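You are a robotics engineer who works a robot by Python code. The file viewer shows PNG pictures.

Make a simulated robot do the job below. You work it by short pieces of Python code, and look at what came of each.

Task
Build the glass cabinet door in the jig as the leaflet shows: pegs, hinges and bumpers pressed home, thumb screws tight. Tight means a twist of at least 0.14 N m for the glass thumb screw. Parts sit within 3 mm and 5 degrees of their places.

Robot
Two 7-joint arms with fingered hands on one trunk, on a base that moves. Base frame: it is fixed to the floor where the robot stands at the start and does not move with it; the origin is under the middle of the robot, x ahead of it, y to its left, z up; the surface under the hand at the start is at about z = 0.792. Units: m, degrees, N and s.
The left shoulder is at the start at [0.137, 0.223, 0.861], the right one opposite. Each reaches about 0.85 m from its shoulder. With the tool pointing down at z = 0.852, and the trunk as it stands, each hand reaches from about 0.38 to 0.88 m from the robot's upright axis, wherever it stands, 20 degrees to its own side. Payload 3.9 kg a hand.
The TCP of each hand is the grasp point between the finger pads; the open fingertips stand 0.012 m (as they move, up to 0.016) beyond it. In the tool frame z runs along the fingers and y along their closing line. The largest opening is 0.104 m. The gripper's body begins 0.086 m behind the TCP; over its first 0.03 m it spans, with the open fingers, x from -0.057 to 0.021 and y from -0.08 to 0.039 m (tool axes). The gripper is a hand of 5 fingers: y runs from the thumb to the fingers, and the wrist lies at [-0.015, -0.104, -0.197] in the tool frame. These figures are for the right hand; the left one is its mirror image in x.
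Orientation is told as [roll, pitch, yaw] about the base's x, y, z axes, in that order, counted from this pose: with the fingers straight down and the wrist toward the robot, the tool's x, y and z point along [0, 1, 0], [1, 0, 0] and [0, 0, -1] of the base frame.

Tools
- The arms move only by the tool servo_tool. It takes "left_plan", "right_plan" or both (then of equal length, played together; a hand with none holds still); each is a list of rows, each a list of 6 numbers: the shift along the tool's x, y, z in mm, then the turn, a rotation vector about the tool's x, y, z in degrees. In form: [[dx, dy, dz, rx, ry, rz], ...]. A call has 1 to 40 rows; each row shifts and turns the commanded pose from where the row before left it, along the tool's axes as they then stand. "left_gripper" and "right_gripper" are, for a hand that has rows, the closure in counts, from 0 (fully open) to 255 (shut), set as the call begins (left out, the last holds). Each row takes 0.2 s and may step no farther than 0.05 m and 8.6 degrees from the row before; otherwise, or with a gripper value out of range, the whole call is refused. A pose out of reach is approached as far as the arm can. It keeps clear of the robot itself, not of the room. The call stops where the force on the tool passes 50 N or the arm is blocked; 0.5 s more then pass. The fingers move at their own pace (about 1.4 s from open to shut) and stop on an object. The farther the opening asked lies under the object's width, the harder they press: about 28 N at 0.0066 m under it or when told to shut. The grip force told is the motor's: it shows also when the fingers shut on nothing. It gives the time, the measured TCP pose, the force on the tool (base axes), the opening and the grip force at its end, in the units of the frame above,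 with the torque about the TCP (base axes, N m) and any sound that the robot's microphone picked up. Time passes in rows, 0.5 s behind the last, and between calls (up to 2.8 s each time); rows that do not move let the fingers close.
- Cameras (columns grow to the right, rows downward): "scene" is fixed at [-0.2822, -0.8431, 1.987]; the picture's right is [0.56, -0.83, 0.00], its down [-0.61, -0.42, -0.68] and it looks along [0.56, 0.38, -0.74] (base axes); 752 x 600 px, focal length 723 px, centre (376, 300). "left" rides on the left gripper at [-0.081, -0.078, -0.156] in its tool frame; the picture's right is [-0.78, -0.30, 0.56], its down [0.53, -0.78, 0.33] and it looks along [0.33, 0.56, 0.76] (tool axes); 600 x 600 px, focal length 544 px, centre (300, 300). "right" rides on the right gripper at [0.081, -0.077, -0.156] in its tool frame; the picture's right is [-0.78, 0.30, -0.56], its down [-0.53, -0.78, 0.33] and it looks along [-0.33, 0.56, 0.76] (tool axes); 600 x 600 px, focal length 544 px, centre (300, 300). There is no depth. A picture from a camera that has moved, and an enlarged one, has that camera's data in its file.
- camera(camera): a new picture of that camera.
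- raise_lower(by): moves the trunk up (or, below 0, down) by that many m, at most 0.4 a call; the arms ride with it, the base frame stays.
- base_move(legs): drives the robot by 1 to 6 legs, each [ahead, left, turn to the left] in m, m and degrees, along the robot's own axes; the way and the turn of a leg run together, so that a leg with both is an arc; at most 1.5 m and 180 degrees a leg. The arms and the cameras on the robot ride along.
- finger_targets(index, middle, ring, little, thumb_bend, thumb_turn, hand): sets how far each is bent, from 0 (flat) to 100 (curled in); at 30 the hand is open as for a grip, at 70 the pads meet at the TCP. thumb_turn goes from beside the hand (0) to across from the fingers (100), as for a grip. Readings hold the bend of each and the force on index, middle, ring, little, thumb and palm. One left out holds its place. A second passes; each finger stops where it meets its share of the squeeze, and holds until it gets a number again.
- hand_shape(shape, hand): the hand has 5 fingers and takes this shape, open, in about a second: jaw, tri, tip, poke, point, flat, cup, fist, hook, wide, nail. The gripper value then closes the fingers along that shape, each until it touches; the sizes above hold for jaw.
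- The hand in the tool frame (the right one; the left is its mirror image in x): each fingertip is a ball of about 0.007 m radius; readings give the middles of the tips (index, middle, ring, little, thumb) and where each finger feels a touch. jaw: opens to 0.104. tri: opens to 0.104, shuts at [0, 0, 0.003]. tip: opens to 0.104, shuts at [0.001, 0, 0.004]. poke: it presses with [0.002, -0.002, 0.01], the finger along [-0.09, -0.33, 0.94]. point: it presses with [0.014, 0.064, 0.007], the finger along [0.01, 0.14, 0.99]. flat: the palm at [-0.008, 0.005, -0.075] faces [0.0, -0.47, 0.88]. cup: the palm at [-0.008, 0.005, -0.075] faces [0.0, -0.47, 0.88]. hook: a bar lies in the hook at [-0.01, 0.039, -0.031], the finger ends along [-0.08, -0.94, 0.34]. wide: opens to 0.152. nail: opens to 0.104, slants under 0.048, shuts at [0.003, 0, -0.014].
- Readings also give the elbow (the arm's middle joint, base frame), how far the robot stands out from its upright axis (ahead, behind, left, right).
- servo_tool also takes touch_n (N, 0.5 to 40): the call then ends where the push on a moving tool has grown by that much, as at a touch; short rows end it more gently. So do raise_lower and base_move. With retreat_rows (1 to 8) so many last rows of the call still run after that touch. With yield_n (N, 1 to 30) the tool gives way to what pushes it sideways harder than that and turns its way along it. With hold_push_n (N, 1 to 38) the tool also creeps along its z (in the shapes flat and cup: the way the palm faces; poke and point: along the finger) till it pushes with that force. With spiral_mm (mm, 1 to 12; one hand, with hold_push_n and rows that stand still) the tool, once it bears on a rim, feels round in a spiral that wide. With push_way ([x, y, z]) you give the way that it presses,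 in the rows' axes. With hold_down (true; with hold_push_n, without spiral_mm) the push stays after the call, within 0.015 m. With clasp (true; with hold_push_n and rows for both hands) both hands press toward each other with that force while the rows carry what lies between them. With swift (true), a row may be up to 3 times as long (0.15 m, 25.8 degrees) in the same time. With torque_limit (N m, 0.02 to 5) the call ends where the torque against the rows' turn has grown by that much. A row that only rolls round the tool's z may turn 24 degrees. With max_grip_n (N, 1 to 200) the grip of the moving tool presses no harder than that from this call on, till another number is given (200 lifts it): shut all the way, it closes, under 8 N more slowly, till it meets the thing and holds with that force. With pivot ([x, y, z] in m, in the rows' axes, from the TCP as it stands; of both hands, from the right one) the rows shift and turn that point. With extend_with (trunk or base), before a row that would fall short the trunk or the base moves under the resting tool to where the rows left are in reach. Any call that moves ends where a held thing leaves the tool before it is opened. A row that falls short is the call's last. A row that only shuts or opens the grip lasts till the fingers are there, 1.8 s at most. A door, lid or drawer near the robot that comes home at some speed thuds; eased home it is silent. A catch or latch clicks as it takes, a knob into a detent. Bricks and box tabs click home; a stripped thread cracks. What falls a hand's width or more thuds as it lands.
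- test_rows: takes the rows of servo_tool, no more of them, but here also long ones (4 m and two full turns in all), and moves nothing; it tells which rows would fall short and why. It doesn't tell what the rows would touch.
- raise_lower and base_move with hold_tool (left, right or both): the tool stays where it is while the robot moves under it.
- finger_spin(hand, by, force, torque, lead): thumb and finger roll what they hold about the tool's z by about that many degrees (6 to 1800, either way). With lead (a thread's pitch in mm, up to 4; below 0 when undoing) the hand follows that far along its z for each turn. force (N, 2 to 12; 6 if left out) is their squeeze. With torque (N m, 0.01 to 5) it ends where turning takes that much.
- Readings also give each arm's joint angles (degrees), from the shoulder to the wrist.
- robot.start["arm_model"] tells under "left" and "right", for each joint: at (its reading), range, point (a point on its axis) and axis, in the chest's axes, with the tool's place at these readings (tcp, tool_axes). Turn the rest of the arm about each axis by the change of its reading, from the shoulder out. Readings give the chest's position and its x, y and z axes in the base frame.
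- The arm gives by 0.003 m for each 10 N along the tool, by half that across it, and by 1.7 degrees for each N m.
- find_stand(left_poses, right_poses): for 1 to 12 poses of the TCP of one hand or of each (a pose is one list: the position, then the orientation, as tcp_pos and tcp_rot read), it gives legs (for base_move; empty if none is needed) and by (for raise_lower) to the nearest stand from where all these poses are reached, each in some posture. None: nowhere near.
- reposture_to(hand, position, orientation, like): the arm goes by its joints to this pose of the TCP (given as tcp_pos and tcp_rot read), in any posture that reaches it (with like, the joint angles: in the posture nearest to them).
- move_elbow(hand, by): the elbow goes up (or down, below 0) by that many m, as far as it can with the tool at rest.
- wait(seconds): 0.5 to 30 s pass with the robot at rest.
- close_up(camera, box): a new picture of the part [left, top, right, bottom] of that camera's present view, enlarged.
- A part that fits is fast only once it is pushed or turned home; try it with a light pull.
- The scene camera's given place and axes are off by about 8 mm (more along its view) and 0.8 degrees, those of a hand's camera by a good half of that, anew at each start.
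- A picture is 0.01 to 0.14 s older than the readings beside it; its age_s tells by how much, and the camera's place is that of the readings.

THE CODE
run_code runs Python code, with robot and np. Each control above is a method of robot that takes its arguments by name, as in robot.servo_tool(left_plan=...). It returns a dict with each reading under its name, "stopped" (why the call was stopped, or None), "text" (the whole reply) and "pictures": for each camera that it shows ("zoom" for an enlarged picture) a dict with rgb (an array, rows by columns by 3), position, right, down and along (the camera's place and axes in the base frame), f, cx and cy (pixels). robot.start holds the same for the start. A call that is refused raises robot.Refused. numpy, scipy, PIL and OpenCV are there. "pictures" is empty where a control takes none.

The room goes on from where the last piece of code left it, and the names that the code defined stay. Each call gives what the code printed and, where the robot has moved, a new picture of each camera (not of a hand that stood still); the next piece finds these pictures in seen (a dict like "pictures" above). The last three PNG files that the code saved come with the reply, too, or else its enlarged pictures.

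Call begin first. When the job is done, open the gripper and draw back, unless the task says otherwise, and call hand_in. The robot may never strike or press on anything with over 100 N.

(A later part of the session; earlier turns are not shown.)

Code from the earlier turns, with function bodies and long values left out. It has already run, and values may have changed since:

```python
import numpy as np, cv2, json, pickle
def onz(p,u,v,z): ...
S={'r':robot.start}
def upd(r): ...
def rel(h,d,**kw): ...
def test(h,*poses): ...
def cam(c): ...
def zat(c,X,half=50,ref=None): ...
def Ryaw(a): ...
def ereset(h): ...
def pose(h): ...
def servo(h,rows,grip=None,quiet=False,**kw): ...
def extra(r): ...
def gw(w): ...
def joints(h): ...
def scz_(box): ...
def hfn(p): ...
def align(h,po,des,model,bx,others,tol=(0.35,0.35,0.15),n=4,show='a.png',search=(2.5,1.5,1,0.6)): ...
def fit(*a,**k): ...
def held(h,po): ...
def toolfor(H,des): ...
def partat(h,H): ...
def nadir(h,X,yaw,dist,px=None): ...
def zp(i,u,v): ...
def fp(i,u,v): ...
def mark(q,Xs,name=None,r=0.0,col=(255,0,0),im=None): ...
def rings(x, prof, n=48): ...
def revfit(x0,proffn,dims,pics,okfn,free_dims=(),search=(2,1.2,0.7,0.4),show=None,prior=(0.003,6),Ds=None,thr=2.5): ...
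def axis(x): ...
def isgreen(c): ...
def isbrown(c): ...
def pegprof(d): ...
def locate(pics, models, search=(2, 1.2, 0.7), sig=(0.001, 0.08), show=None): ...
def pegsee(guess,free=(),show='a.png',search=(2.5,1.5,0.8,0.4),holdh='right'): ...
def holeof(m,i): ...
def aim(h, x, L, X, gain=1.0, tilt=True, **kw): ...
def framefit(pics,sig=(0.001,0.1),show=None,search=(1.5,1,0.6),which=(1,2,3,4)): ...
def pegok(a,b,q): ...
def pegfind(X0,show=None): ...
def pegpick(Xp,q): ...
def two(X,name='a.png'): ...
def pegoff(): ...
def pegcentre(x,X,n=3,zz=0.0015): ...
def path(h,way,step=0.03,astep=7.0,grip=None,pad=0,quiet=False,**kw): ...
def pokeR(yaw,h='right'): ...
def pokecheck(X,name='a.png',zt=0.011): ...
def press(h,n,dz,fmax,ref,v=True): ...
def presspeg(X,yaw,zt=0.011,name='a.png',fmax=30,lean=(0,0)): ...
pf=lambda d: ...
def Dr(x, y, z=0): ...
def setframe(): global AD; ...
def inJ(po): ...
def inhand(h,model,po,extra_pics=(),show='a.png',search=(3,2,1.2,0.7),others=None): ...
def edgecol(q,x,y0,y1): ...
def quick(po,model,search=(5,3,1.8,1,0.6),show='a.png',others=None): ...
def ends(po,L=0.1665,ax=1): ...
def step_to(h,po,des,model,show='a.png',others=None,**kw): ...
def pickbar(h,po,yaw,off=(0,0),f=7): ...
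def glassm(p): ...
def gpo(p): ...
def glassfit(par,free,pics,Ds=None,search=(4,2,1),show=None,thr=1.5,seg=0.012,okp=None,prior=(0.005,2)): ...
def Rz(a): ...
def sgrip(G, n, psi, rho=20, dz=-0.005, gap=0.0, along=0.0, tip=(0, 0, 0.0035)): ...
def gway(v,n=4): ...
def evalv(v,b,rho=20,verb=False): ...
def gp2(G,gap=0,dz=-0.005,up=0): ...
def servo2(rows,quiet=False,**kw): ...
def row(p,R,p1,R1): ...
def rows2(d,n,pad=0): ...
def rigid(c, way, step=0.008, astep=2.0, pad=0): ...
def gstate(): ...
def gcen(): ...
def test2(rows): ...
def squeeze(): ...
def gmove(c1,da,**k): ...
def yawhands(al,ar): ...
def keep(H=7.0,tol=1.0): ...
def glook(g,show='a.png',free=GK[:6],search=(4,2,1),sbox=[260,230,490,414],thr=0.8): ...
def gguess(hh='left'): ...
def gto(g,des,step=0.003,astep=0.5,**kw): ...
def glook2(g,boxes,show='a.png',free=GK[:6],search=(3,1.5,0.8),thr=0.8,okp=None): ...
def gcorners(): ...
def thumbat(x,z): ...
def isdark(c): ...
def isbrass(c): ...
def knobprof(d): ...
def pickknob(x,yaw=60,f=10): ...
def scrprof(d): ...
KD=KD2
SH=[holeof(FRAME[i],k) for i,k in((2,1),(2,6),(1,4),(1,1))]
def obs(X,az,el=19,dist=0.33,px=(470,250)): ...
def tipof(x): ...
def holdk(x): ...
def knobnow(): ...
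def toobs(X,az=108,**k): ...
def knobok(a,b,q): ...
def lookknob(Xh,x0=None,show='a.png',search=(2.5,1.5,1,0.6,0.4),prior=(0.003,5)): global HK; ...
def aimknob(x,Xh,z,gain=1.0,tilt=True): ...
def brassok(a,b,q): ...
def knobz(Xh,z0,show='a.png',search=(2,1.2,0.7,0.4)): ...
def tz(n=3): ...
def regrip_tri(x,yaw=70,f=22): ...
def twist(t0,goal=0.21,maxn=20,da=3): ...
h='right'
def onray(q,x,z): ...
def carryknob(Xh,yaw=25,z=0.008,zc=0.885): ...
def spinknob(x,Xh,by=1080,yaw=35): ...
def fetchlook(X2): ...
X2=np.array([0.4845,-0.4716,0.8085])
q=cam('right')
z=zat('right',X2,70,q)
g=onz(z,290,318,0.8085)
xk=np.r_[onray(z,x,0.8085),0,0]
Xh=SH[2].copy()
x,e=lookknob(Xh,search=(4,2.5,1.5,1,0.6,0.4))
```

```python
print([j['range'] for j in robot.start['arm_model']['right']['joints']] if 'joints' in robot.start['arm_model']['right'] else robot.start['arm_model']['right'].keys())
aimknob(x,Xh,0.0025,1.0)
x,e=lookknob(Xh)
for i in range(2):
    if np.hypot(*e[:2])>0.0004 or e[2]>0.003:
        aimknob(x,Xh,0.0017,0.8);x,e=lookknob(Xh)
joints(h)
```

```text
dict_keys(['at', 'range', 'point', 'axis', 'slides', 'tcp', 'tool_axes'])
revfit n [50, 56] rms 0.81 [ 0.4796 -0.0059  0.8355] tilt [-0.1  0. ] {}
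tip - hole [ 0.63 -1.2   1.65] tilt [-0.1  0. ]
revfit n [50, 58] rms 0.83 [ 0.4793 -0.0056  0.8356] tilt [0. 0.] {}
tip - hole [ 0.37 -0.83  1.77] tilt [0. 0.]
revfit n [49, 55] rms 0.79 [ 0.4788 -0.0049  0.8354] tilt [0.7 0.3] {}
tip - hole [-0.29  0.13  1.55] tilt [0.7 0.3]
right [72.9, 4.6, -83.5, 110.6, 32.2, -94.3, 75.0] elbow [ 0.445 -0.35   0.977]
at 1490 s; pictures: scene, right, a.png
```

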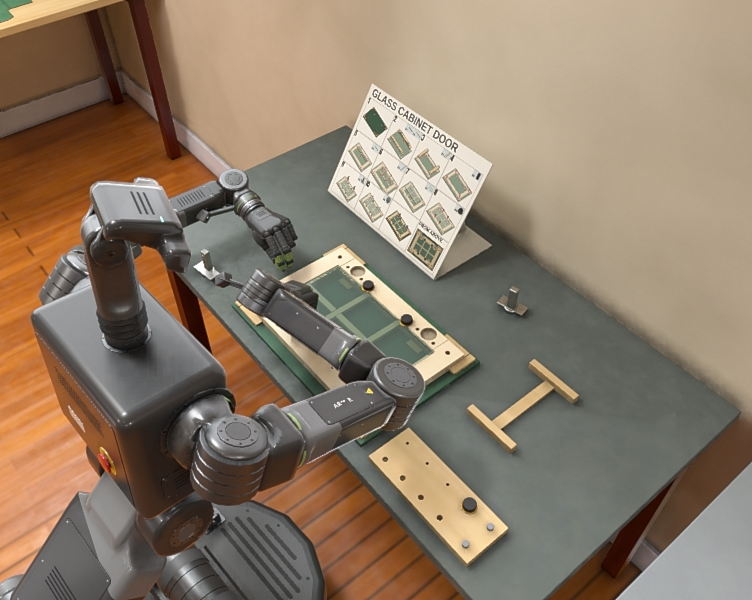

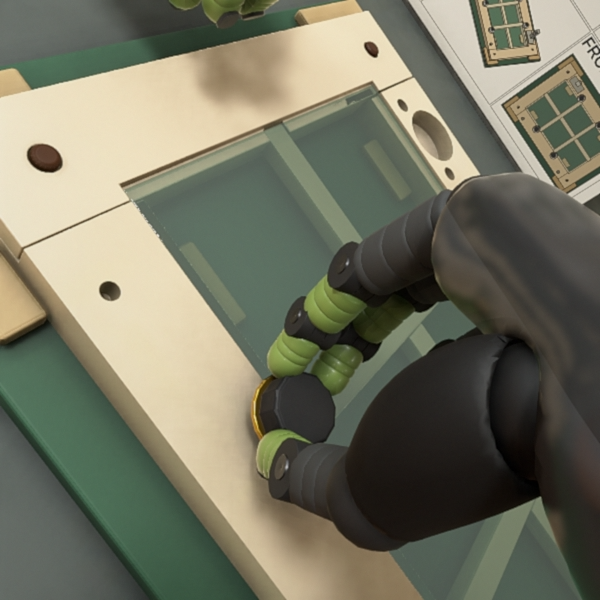

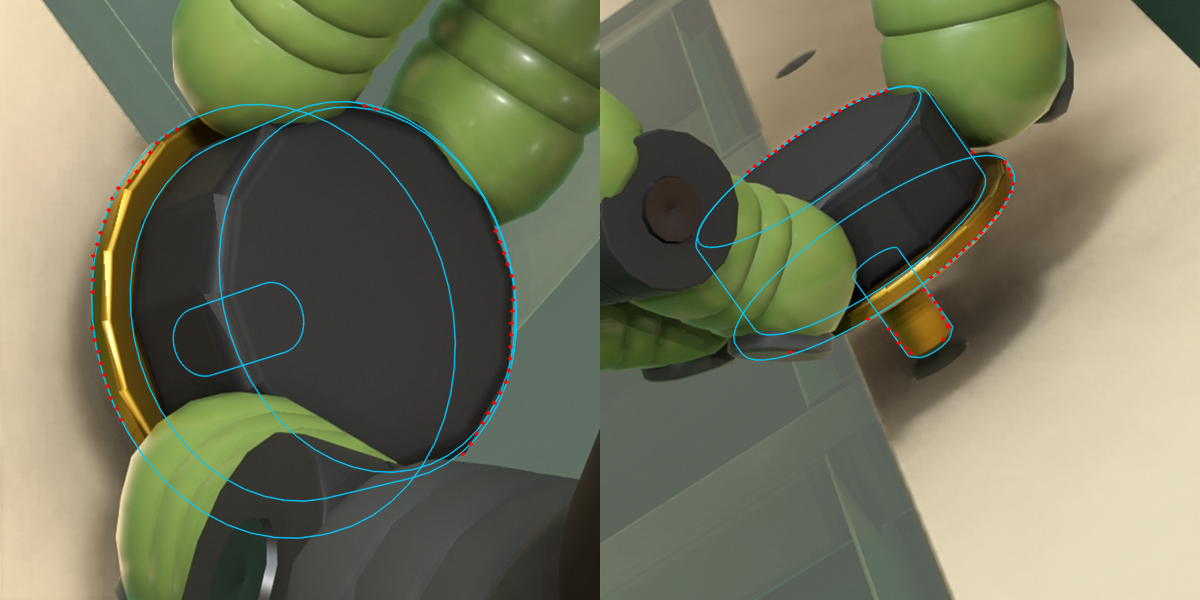

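```python
print(robot.start['arm_model']['right']['range'])
p0=pose(h)[0]
r=rel(h,[0,0,-0.0095],step=0.0007,touch_n=3);print(pose(h)[0]-p0)
x,e=knobz(Xh,0.0035)
```

```text
[[-66.0, 170.0], [-23.0, 147.0], [-147.0, 147.0], [2.0, 144.0], [-164.0, 164.0], [-115.0, 115.0], [-172.0, 172.0]]
R p=[0.4787, -0.0021, 0.8283] rot=[-0.9, -0.9, 24.9] F=[0.8, -0.4, 1.3] T=[-0.02, -0.06, -0.05] w=0.0177 g=10.5 ff=[5.2, 8.1, 0.0, 0.1, 9.3, 0.0] STOP:stopped in row 14 (right hand): the force on the tool changed by as much as was asked; the commanded pose now lies on the row's line, as far along as the tool got stopped in row 14 (right hand): the force on the tool changed by as much as was asked; the commanded pose now lies on the row's line, as far along as the tool got
[-0.00043969 -0.00066428 -0.00764805]
revfit n [30, 45] rms 0.55 [ 0.4787 -0.0043  0.8275] tilt [-0.3 -0.6] {}
flange over wood [-0.21  0.52  3.74]
at 1494 s; pictures: scene, right, a.png
```

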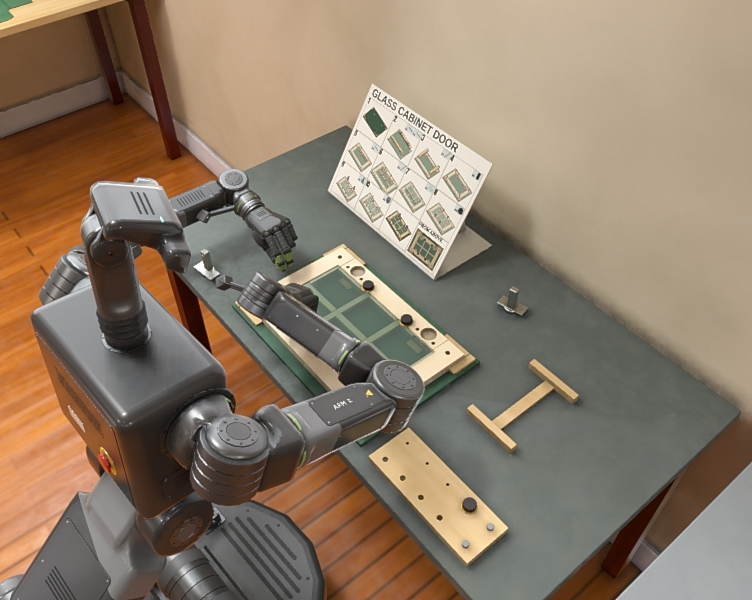

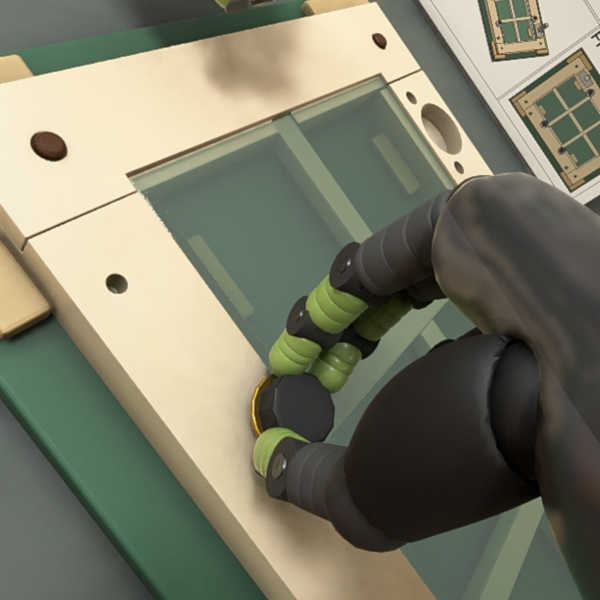

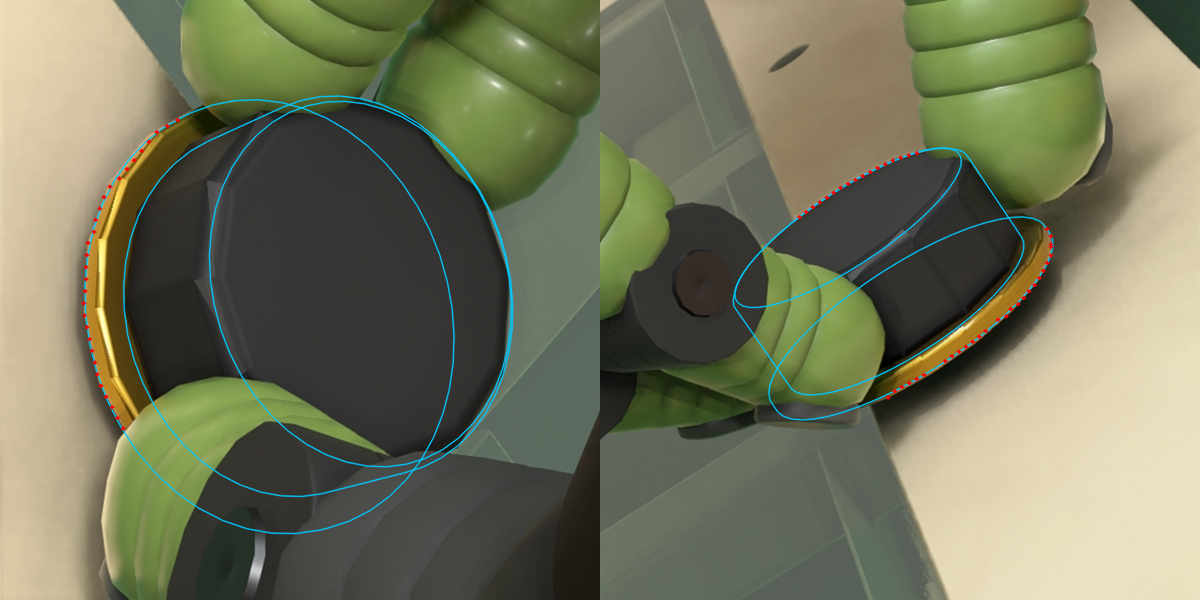

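```python
servo(h,[[0]*6]*5,grip=gw(0.036),quiet=True)
x,e=knobz(Xh,0.0034)
spinknob(x,Xh,yaw=45)
joints(h)
two(x[:3]-[0,0,0.004],'b.png')
```

```text
revfit n [54, 66] rms 0.64 [ 0.4788 -0.0041  0.8276] tilt [-0.2 -0.3] {}
flange over wood [-0.12  0.64  3.83]
R p=[0.4792, -0.0018, 0.8481] rot=[-0.9, -0.9, 25.0] F=[-0.9, 0.0, 0.1] T=[0.02, 0.03, -0.01] w=0.1029 g=0.0 ff=[0.1, 0.0, 0.0, 0.1, 0.0, 0.0] None 
off [-0.5 -0.2  0.3]
R p=[0.4784, -0.005, 0.8279] rot=[-0.1, 0.3, 45.2] F=[0.6, -0.7, 0.7] T=[-0.02, 0.02, 0.0] w=0.0322 g=0.1 ff=[0.0, 0.0, 0.1, 0.1, 0.1, 0.1]
right [73.2, 11.1, -83.2, 111.0, 39.8, -78.2, 55.4] elbow [ 0.448 -0.387  0.982]
at 1502 s; pictures: scene, right, a.png, b.png
```

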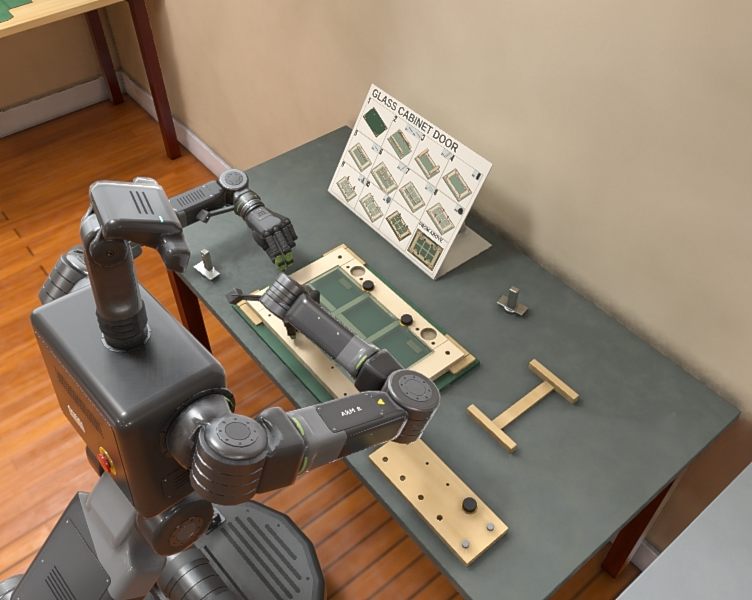

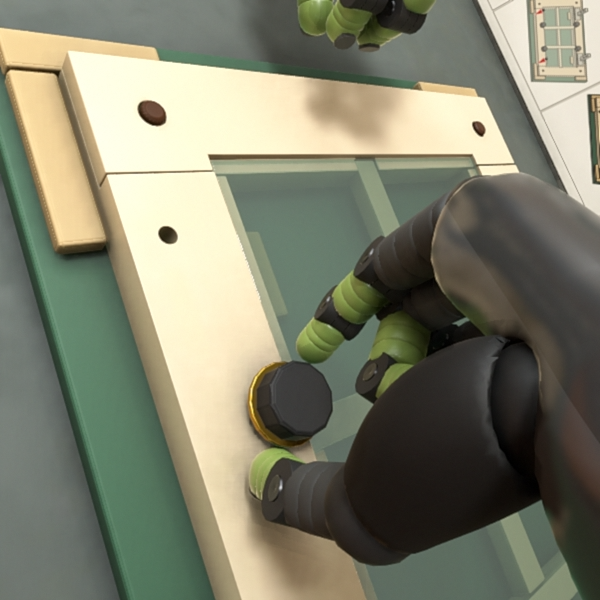

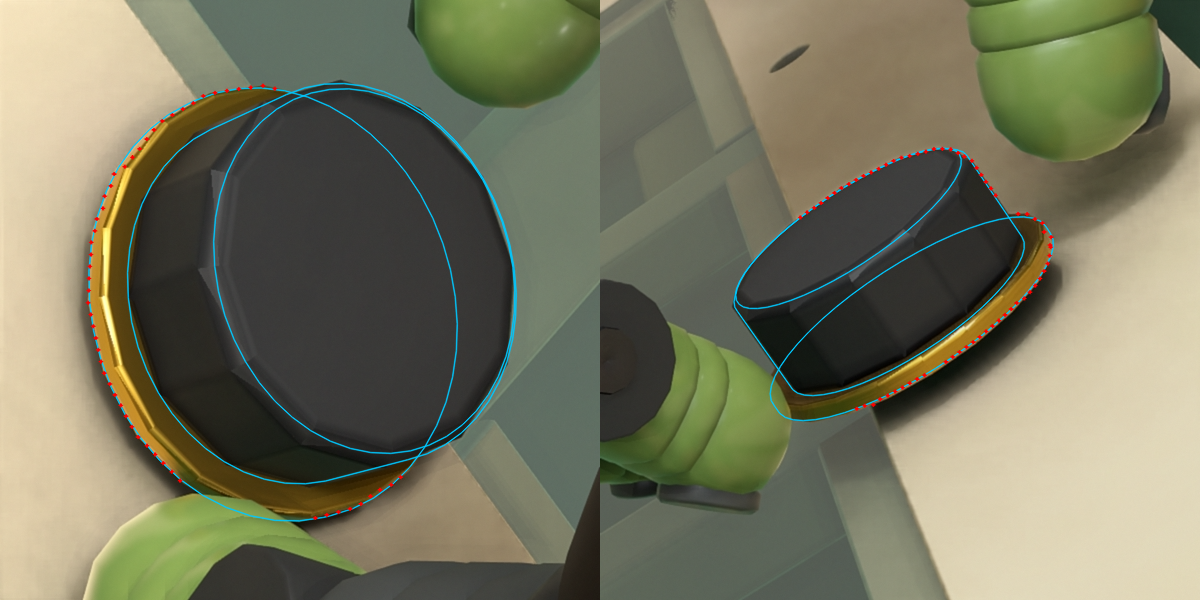

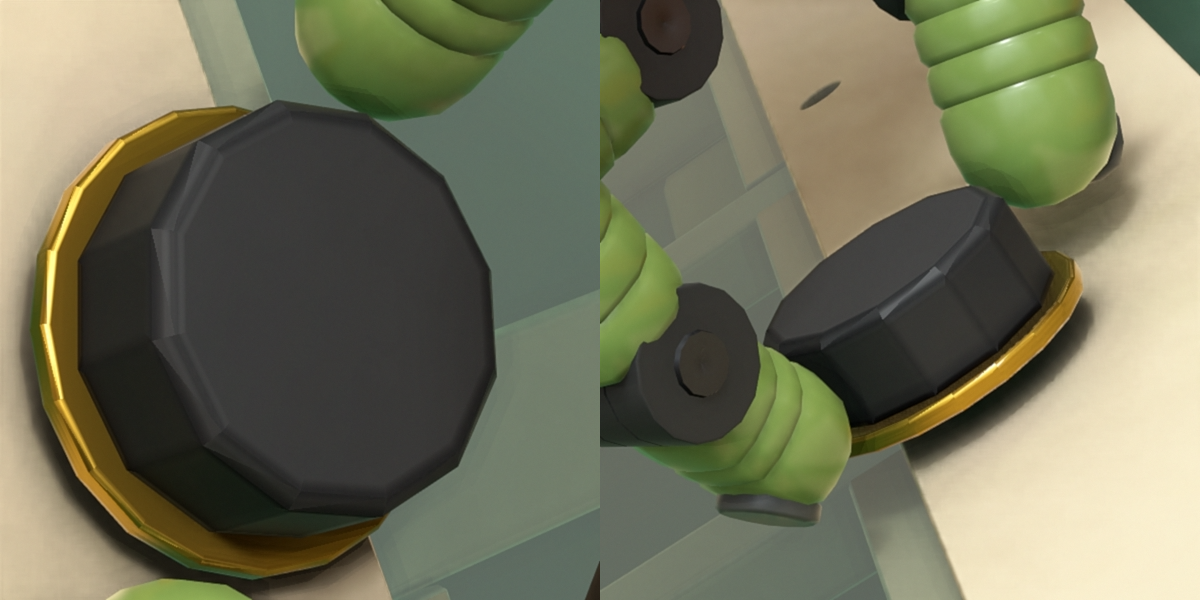

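```python
r=robot.finger_spin(hand='right',by=1440,force=6,lead=1.0,torque=0.08);upd(r);print(extra(r))
ereset(h)
x,e=knobz(Xh,0.0008)
```

```text
fingers rolled: 1122.0 | strokes: 28 | stopped: the twist at the wrist rose to the torque asked for
revfit n [55, 78] rms 0.80 [ 0.4789 -0.0054  0.824 ] tilt [-1.4 -0.7] {}
flange over wood [-0.05 -0.6   0.2 ]
at 1571 s; pictures: scene, right, a.png
```

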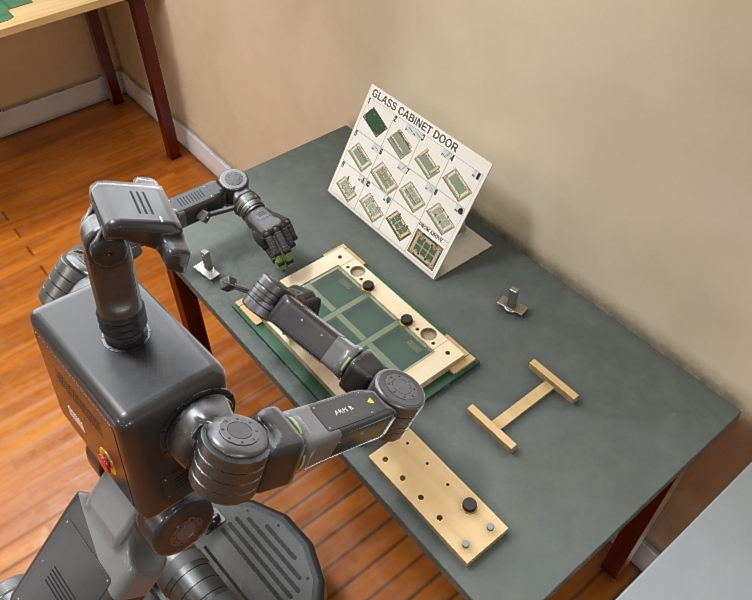

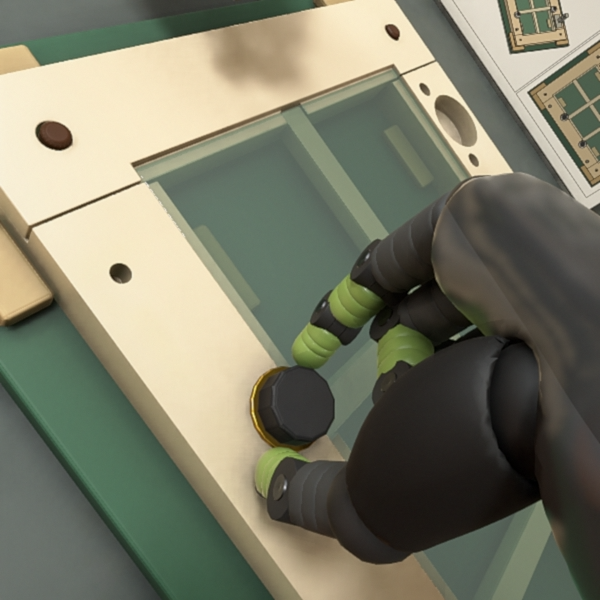

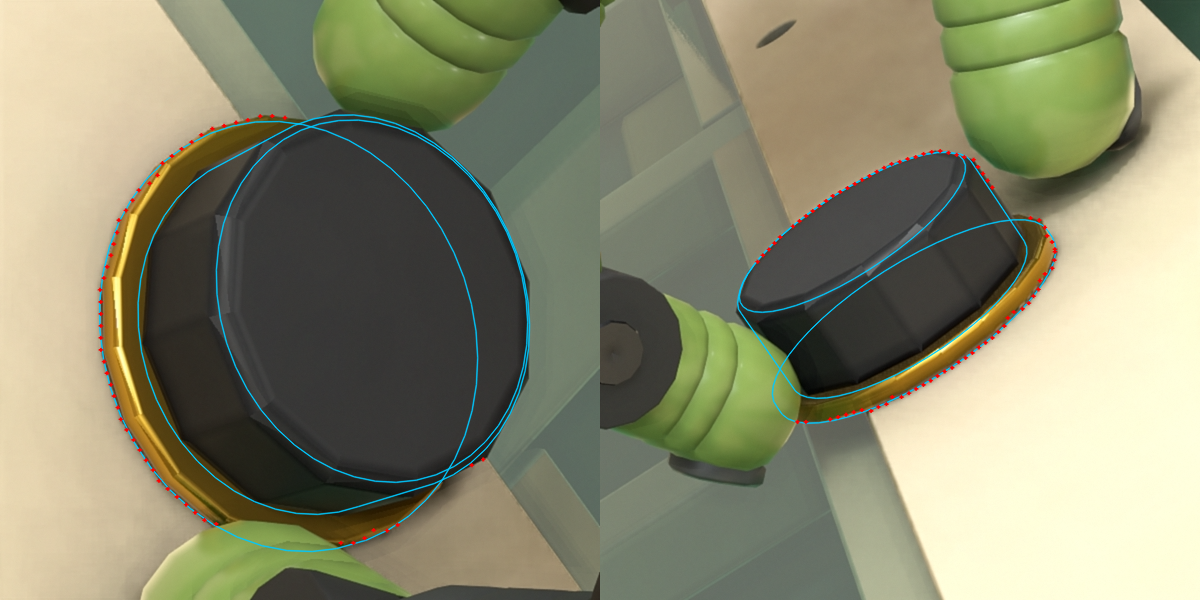

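```python
t0=regrip_tri(x,yaw=60)
t=twist(t0,goal=0.175,da=2)
print('hold',tz(4)-t0)
two(x[:3]-[0,0,0.005],'b.png')
```

```text
R p=[0.4787, -0.0042, 0.8445] rot=[0.8, 0.2, 26.0] F=[0.6, -0.2, -0.2] T=[0.03, 0.02, 0.0] w=0.0970 g=0.0 ff=[0.0, 0.0, 0.0, 0.0, 0.0, 0.1] None 
R p=[0.4788, -0.0058, 0.8252] rot=[0.1, 0.1, 60.0] F=[-0.6, -0.2, 0.4] T=[0.01, -0.02, 0.0] w=0.0363 g=0.0 ff=[0.1, 0.0, 0.0, 0.1, 0.0, 0.0]
R p=[0.479, -0.0059, 0.8251] rot=[0.3, 0.2, 59.9] F=[-1.9, -0.6, -0.9] T=[0.03, -0.05, -0.03] w=0.0181 g=15.6 ff=[7.3, 9.0, 0.1, 0.0, 14.8, 0.0]  
[[0.0061, 0.0112, 0.0038], [-0.0046, 0.0132, 0.0095], None, None, [0.0, -0.0133, 0.0029]]
2 T -0.003 F [-3.2  1.  -0.4] g 22.5 [11.0, 11.7, 0.1, 0.1, 19.9, 0.0] 
4 T 0.037 F [-2.5  1.  -0.8] g 22.1 [10.3, 12.2, 0.0, 0.0, 19.8, 0.0] 
6 T 0.077 F [-3.6  1.5  1.1] g 21.4 [9.6, 12.4, 0.0, 0.0, 19.8, 0.1] 
8 T 0.097 F [-2.7  1.5  1.2] g 21.9 [12.0, 13.5, 0.0, 0.0, 20.0, 0.1] 
10 T 0.200 F [-2.9  1.   0.3] g 22.3 [10.2, 11.5, 0.1, 0.0, 19.2, 0.1] 
hold 0.21250000000000005
at 1590 s; pictures: scene, right, b.png
```

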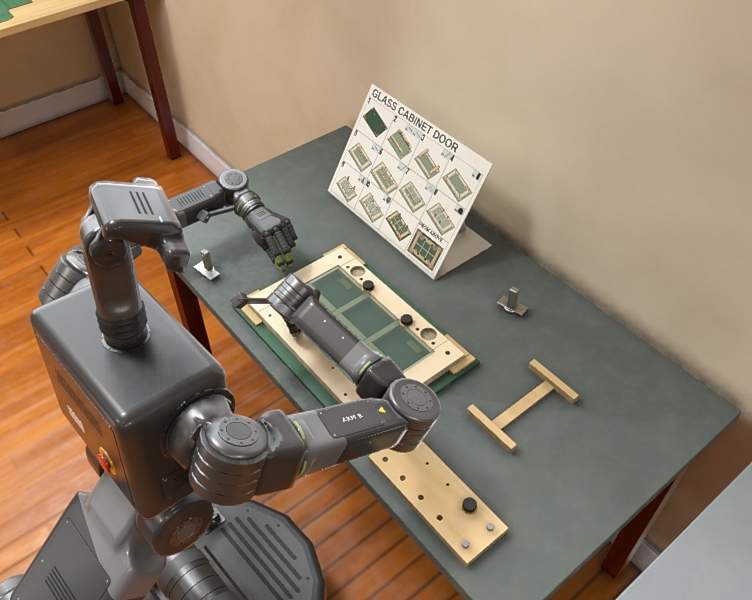

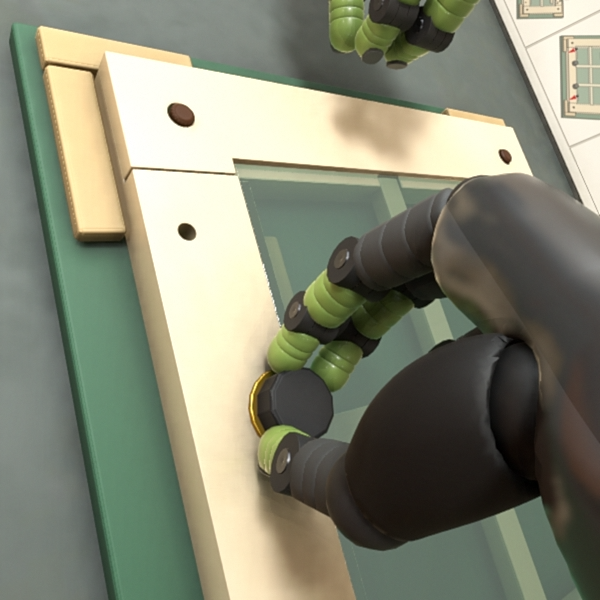

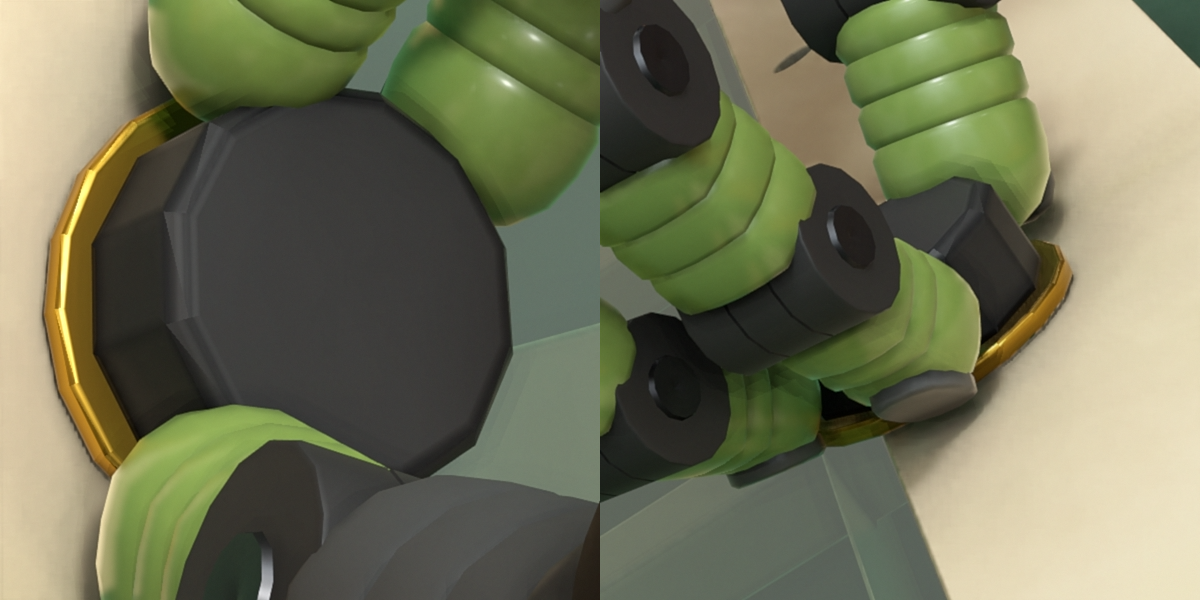

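```python
r=servo(h,[[0]*6]*6,grip=gw(0.040));print(tz(3)-t0)
rel(h,[0,0,0.05],step=0.012,quiet=True)
X2=np.array([0.4832,-0.528,0.8085])
print(test(h,(np.array([0.5,-0.3,0.885]),Ryaw(60)),(X2+[0,0,0.075],Ryaw(60)),(X2,Ryaw(60)))['text'][:100])
xk=fetchlook(X2);joints(h)
```

```text
R p=[0.479, -0.0046, 0.825] rot=[0.6, -0.0, 50.4] F=[0.4, -1.0, 0.1] T=[-0.01, 0.02, -0.01] w=0.0395 g=0.1 ff=[0.0, 0.0, 0.0, 0.0, 0.0, 0.0]  
-0.003333333333333334
test 13 every row is in reach
right fingertips at the last pose, as now bent (base frame): [[0.329, -0.616, 0.806], [0.341, -0.629, 0.806], [0.327, -0.663, 0.865], [0.334, -0.673, 0.872], [0.295, -0.66, 0.807]]
every row is in reach
right fingertips at the last pose, as now bent (base frame): [[0.329, -0.616, 
R p=[0.4809, -0.5279, 0.8541] rot=[-0.1, 0.2, 59.6] F=[0.9, -0.2, -0.1] T=[0.02, 0.01, -0.01] w=0.0395 g=0.1 ff=[0.0, 0.0, 0.1, 0.1, 0.1, 0.0]  
revfit n [111] rms 0.72 [ 0.4836 -0.5278  0.8077] tilt [-0.2 -1.3] {}
[ 0.4831 -0.5279  0.8085]
right [58.5, 96.5, -65.7, 109.1, 120.4, -52.1, -56.8] elbow [ 0.153 -0.69   1.124]
at 1599 s; pictures: scene, right, a.png
```

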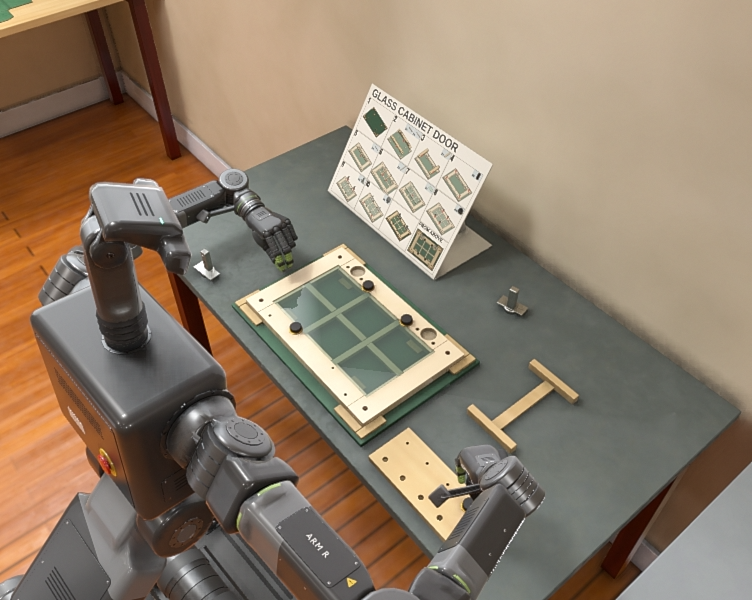

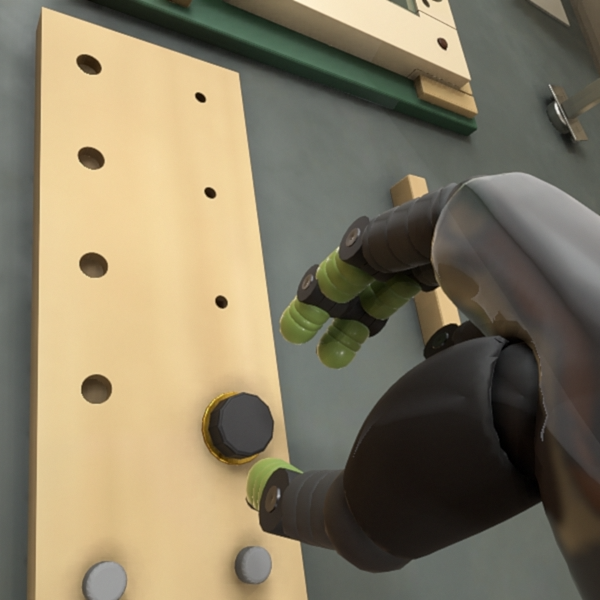

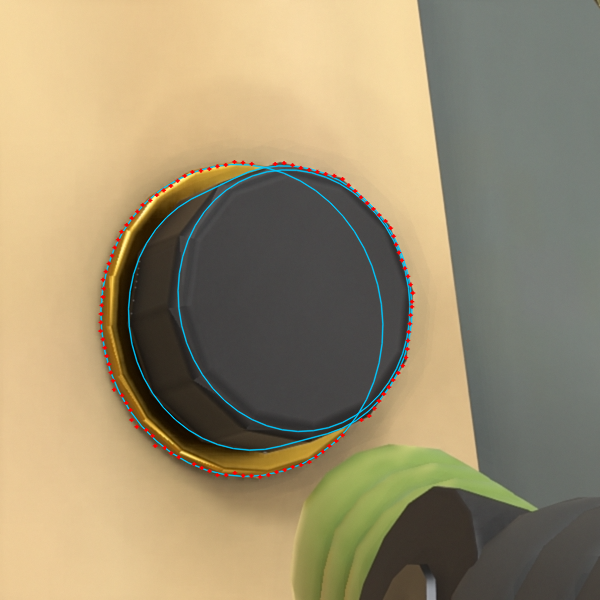

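```python
pickknob(xk,yaw=60,f=10)
assert 0.015<S['right_width']<0.022
HK=(np.array([-0.0007,-0.001,0.0005]),np.array([0,0,-1.]))
Xh=SH[3].copy()
print(toobs(Xh,az=95))
r=carryknob(Xh,z=0.010);joints(h)
x,e=lookknob(Xh,search=(4,2.5,1.5,1,0.6,0.4))
```

```text
R p=[0.4823, -0.5303, 0.8083] rot=[0.0, 0.2, 60.0] F=[0.4, -0.2, 0.6] T=[-0.01, 0.01, -0.02] w=0.0404 g=0.1 ff=[0.3, 0.1, 0.1, 0.0, 0.1, 0.0] STOP:stopped in row 17 (right hand): the force on the tool changed by as much as was asked; the commanded pose now lies on the row's line, as far along as the tool got stopped in row 17 (right hand): the force on the tool changed by as much as was asked; the commanded pose now lies on the row's line, as far along as the tool got
touch at [-0.00086376 -0.00237161 -0.0002    ] [0.3, 0.1, 0.1, 0.0, 0.1, 0.0]
R p=[0.4816, -0.5308, 0.8092] rot=[0.0, 0.2, 60.0] F=[0.7, 0.1, 0.2] T=[0.04, -0.01, -0.01] w=0.0190 g=7.1 ff=[2.7, 3.8, 0.1, 0.1, 6.6, 0.0]  
[[0.0051, 0.0112, 0.0043], [-0.0072, 0.0125, 0.0064], None, None, [0.0004, -0.0136, 0.003]] [-0.00149487 -0.00286675  0.00066021]
R p=[0.482, -0.5298, 0.8464] rot=[-0.1, 0.2, 60.0] F=[-0.4, -0.1, 0.1] T=[0.0, 0.0, -0.01] w=0.0187 g=6.7 ff=[3.0, 3.7, 0.0, 0.0, 6.5, 0.0]  
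test 5 every row is in reach
left fingertips at the last pose, as now bent (base frame): [[0.514, -0.147, 0.853], [0.532, -0.151, 0.853], [0.559, -0.103, 0.886], [0.571, -0.101, 0.89], [0.528, -0.129, 0.837]]
L p=[0.5415, 0.0127, 0.8492] rot=[-0.0, -40.1, -87.3] F=[-0.4, 0.5, -0.1] T=[-0.01, -0.0, -0.01] w=0.0109 g=0.0 ff=[0.1, 0.1, 0.0, 0.0, 0.0, 0.0]  
left [42.0, 46.0, -39.4, 88.4, 129.8, -67.2, -79.9] elbow [0.26  0.317 0.925]
True
R p=[0.4789, -0.1354, 0.844] rot=[-0.1, -0.1, 25.0] F=[0.1, 0.9, -1.4] T=[0.02, 0.02, 0.01] w=0.0174 g=7.4 ff=[2.0, 4.4, 0.0, 0.1, 6.6, 0.0]  
right [65.9, 28.2, -74.3, 129.9, 34.3, -93.5, 66.7] elbow [ 0.412 -0.486  0.959]
revfit n [61, 68] rms 0.74 [ 0.4801 -0.1369  0.8426] tilt [-0.4  0.7] {}
tip - hole [ 1.93 -0.8   8.81] tilt [-0.4  0.7]
at 1618 s; pictures: scene, right, left, a.png
```

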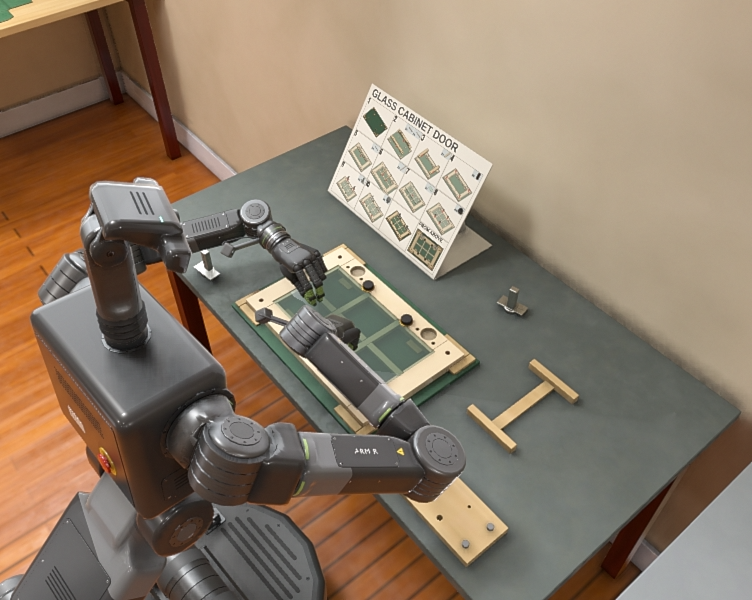

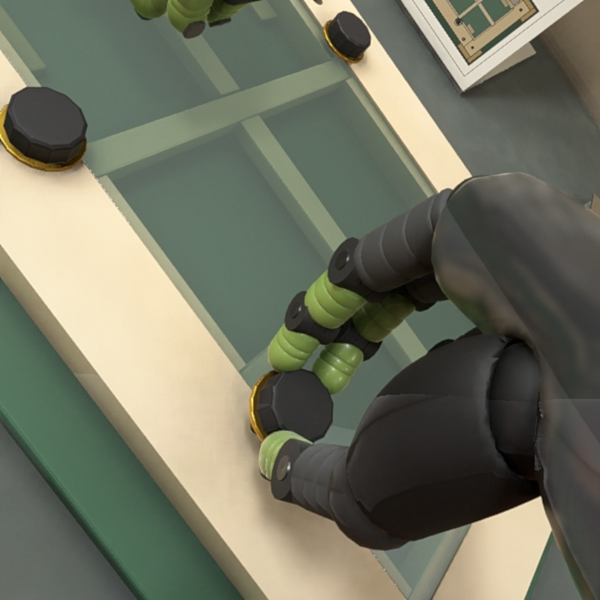

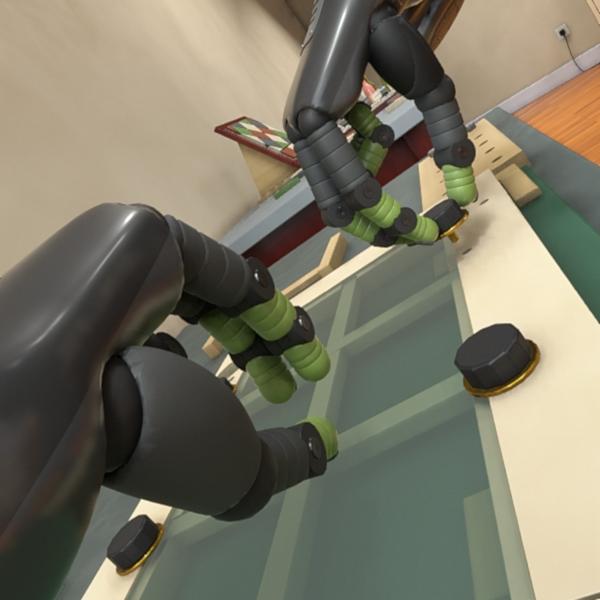

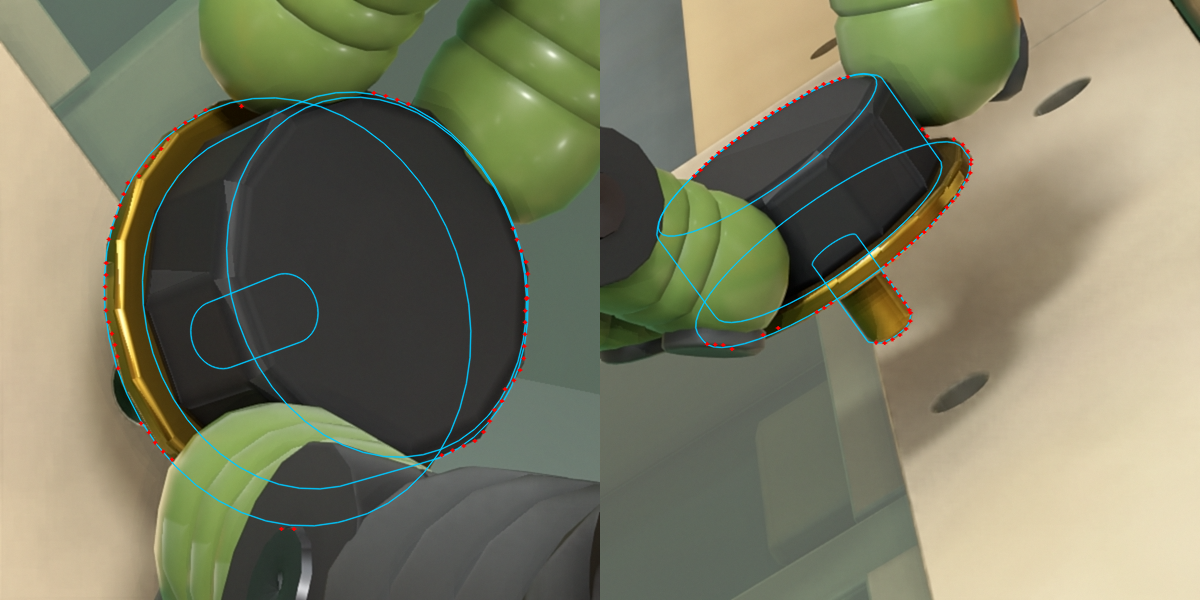

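```python
aimknob(x,Xh,0.0028,1.0)
x,e=lookknob(Xh)
for i in range(3):
    if np.hypot(*e[:2])>0.0004 or e[2]>0.003:
        aimknob(x,Xh,0.0017,0.8);x,e=lookknob(Xh)
```

```text
revfit n [62, 67] rms 0.72 [ 0.4779 -0.1347  0.8364] tilt [0.2 0.3] {}
tip - hole [-0.06  1.6   2.57] tilt [0.2 0.3]
revfit n [57, 64] rms 0.69 [ 0.4778 -0.1354  0.8355] tilt [ 0.2 -0.2] {}
tip - hole [0.01 0.82 1.68] tilt [ 0.2 -0.2]
revfit n [63, 66] rms 0.68 [ 0.4782 -0.1355  0.8363] tilt [-0.1  0. ] {}
tip - hole [0.34 0.7  2.53] tilt [-0.1  0. ]
revfit n [61, 68] rms 0.71 [ 0.4775 -0.1365  0.8357] tilt [-0.1  0.1] {}
tip - hole [-0.39 -0.28  1.88] tilt [-0.1  0.1]
at 1622 s; pictures: scene, right, a.png
```

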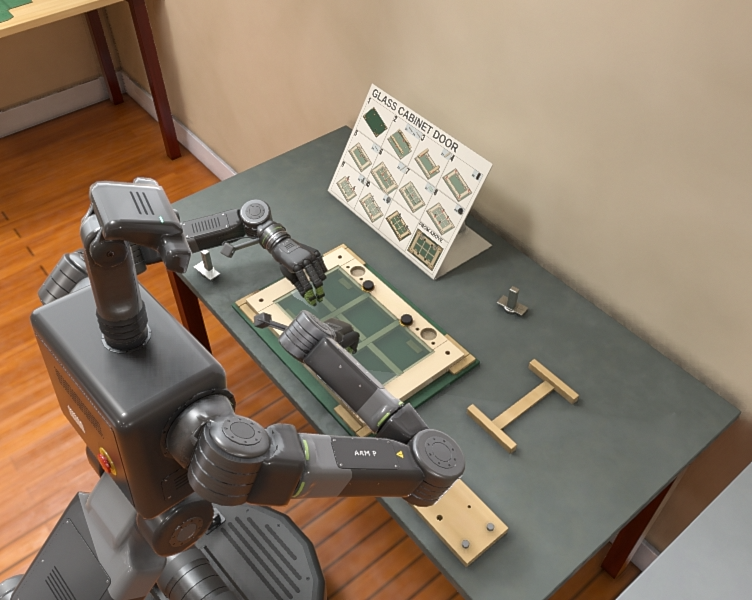

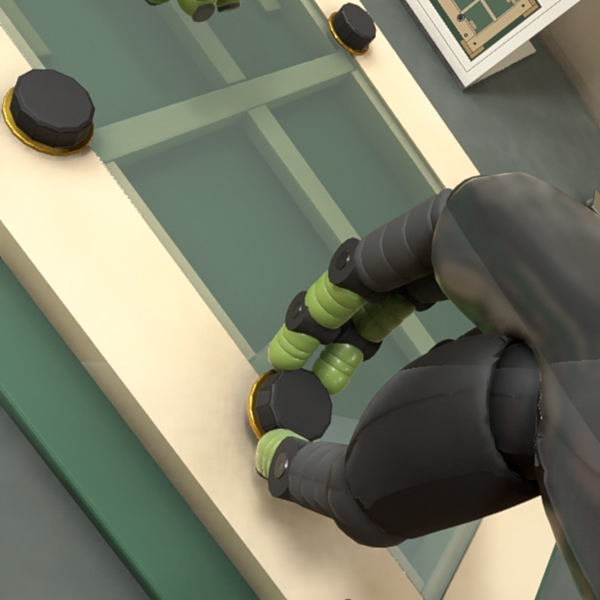

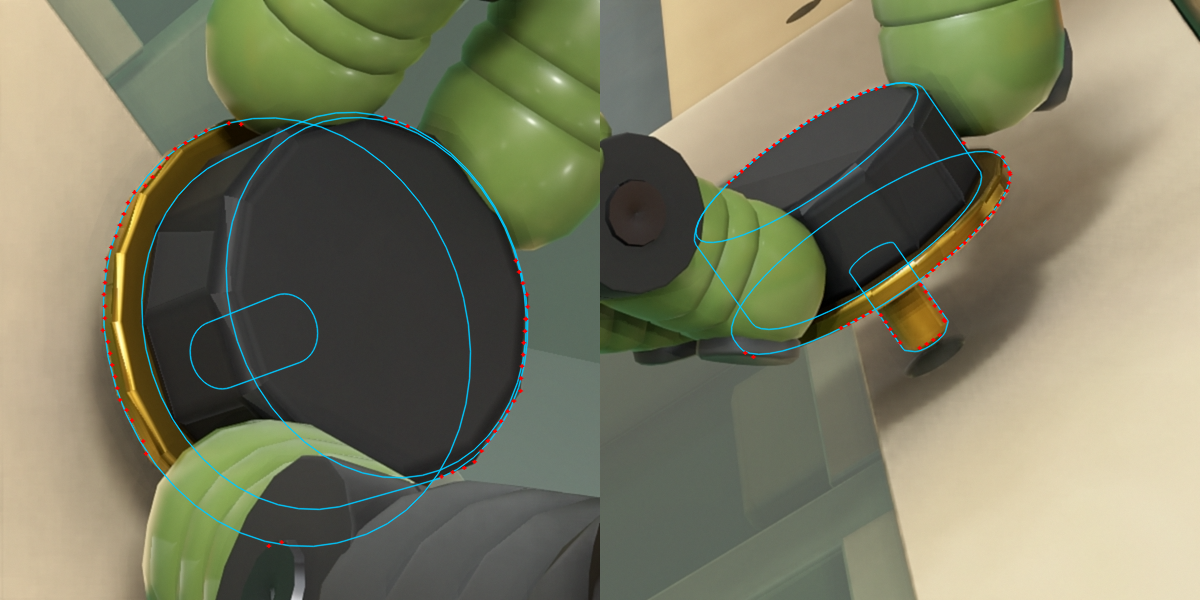

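```python
p0=pose(h)[0]
r=rel(h,[0.0002,0.0001,-0.0098],step=0.0007,touch_n=3);print(pose(h)[0]-p0)
x,e=knobz(Xh,0.0035)
```

```text
R p=[0.4774, -0.1348, 0.8281] rot=[-0.2, -0.9, 25.0] F=[0.3, -0.2, 1.6] T=[0.03, -0.04, 0.0] w=0.0187 g=9.8 ff=[4.6, 8.1, 0.0, 0.0, 9.7, 0.0]  
[ 0.0001915  -0.000068   -0.00970439]
revfit n [34, 48] rms 0.64 [ 0.4779 -0.1369  0.8271] tilt [-1.3 -0.4] {}
flange over wood [ 0.04 -0.72  3.3 ]
at 1625 s; pictures: scene, right, a.png
```

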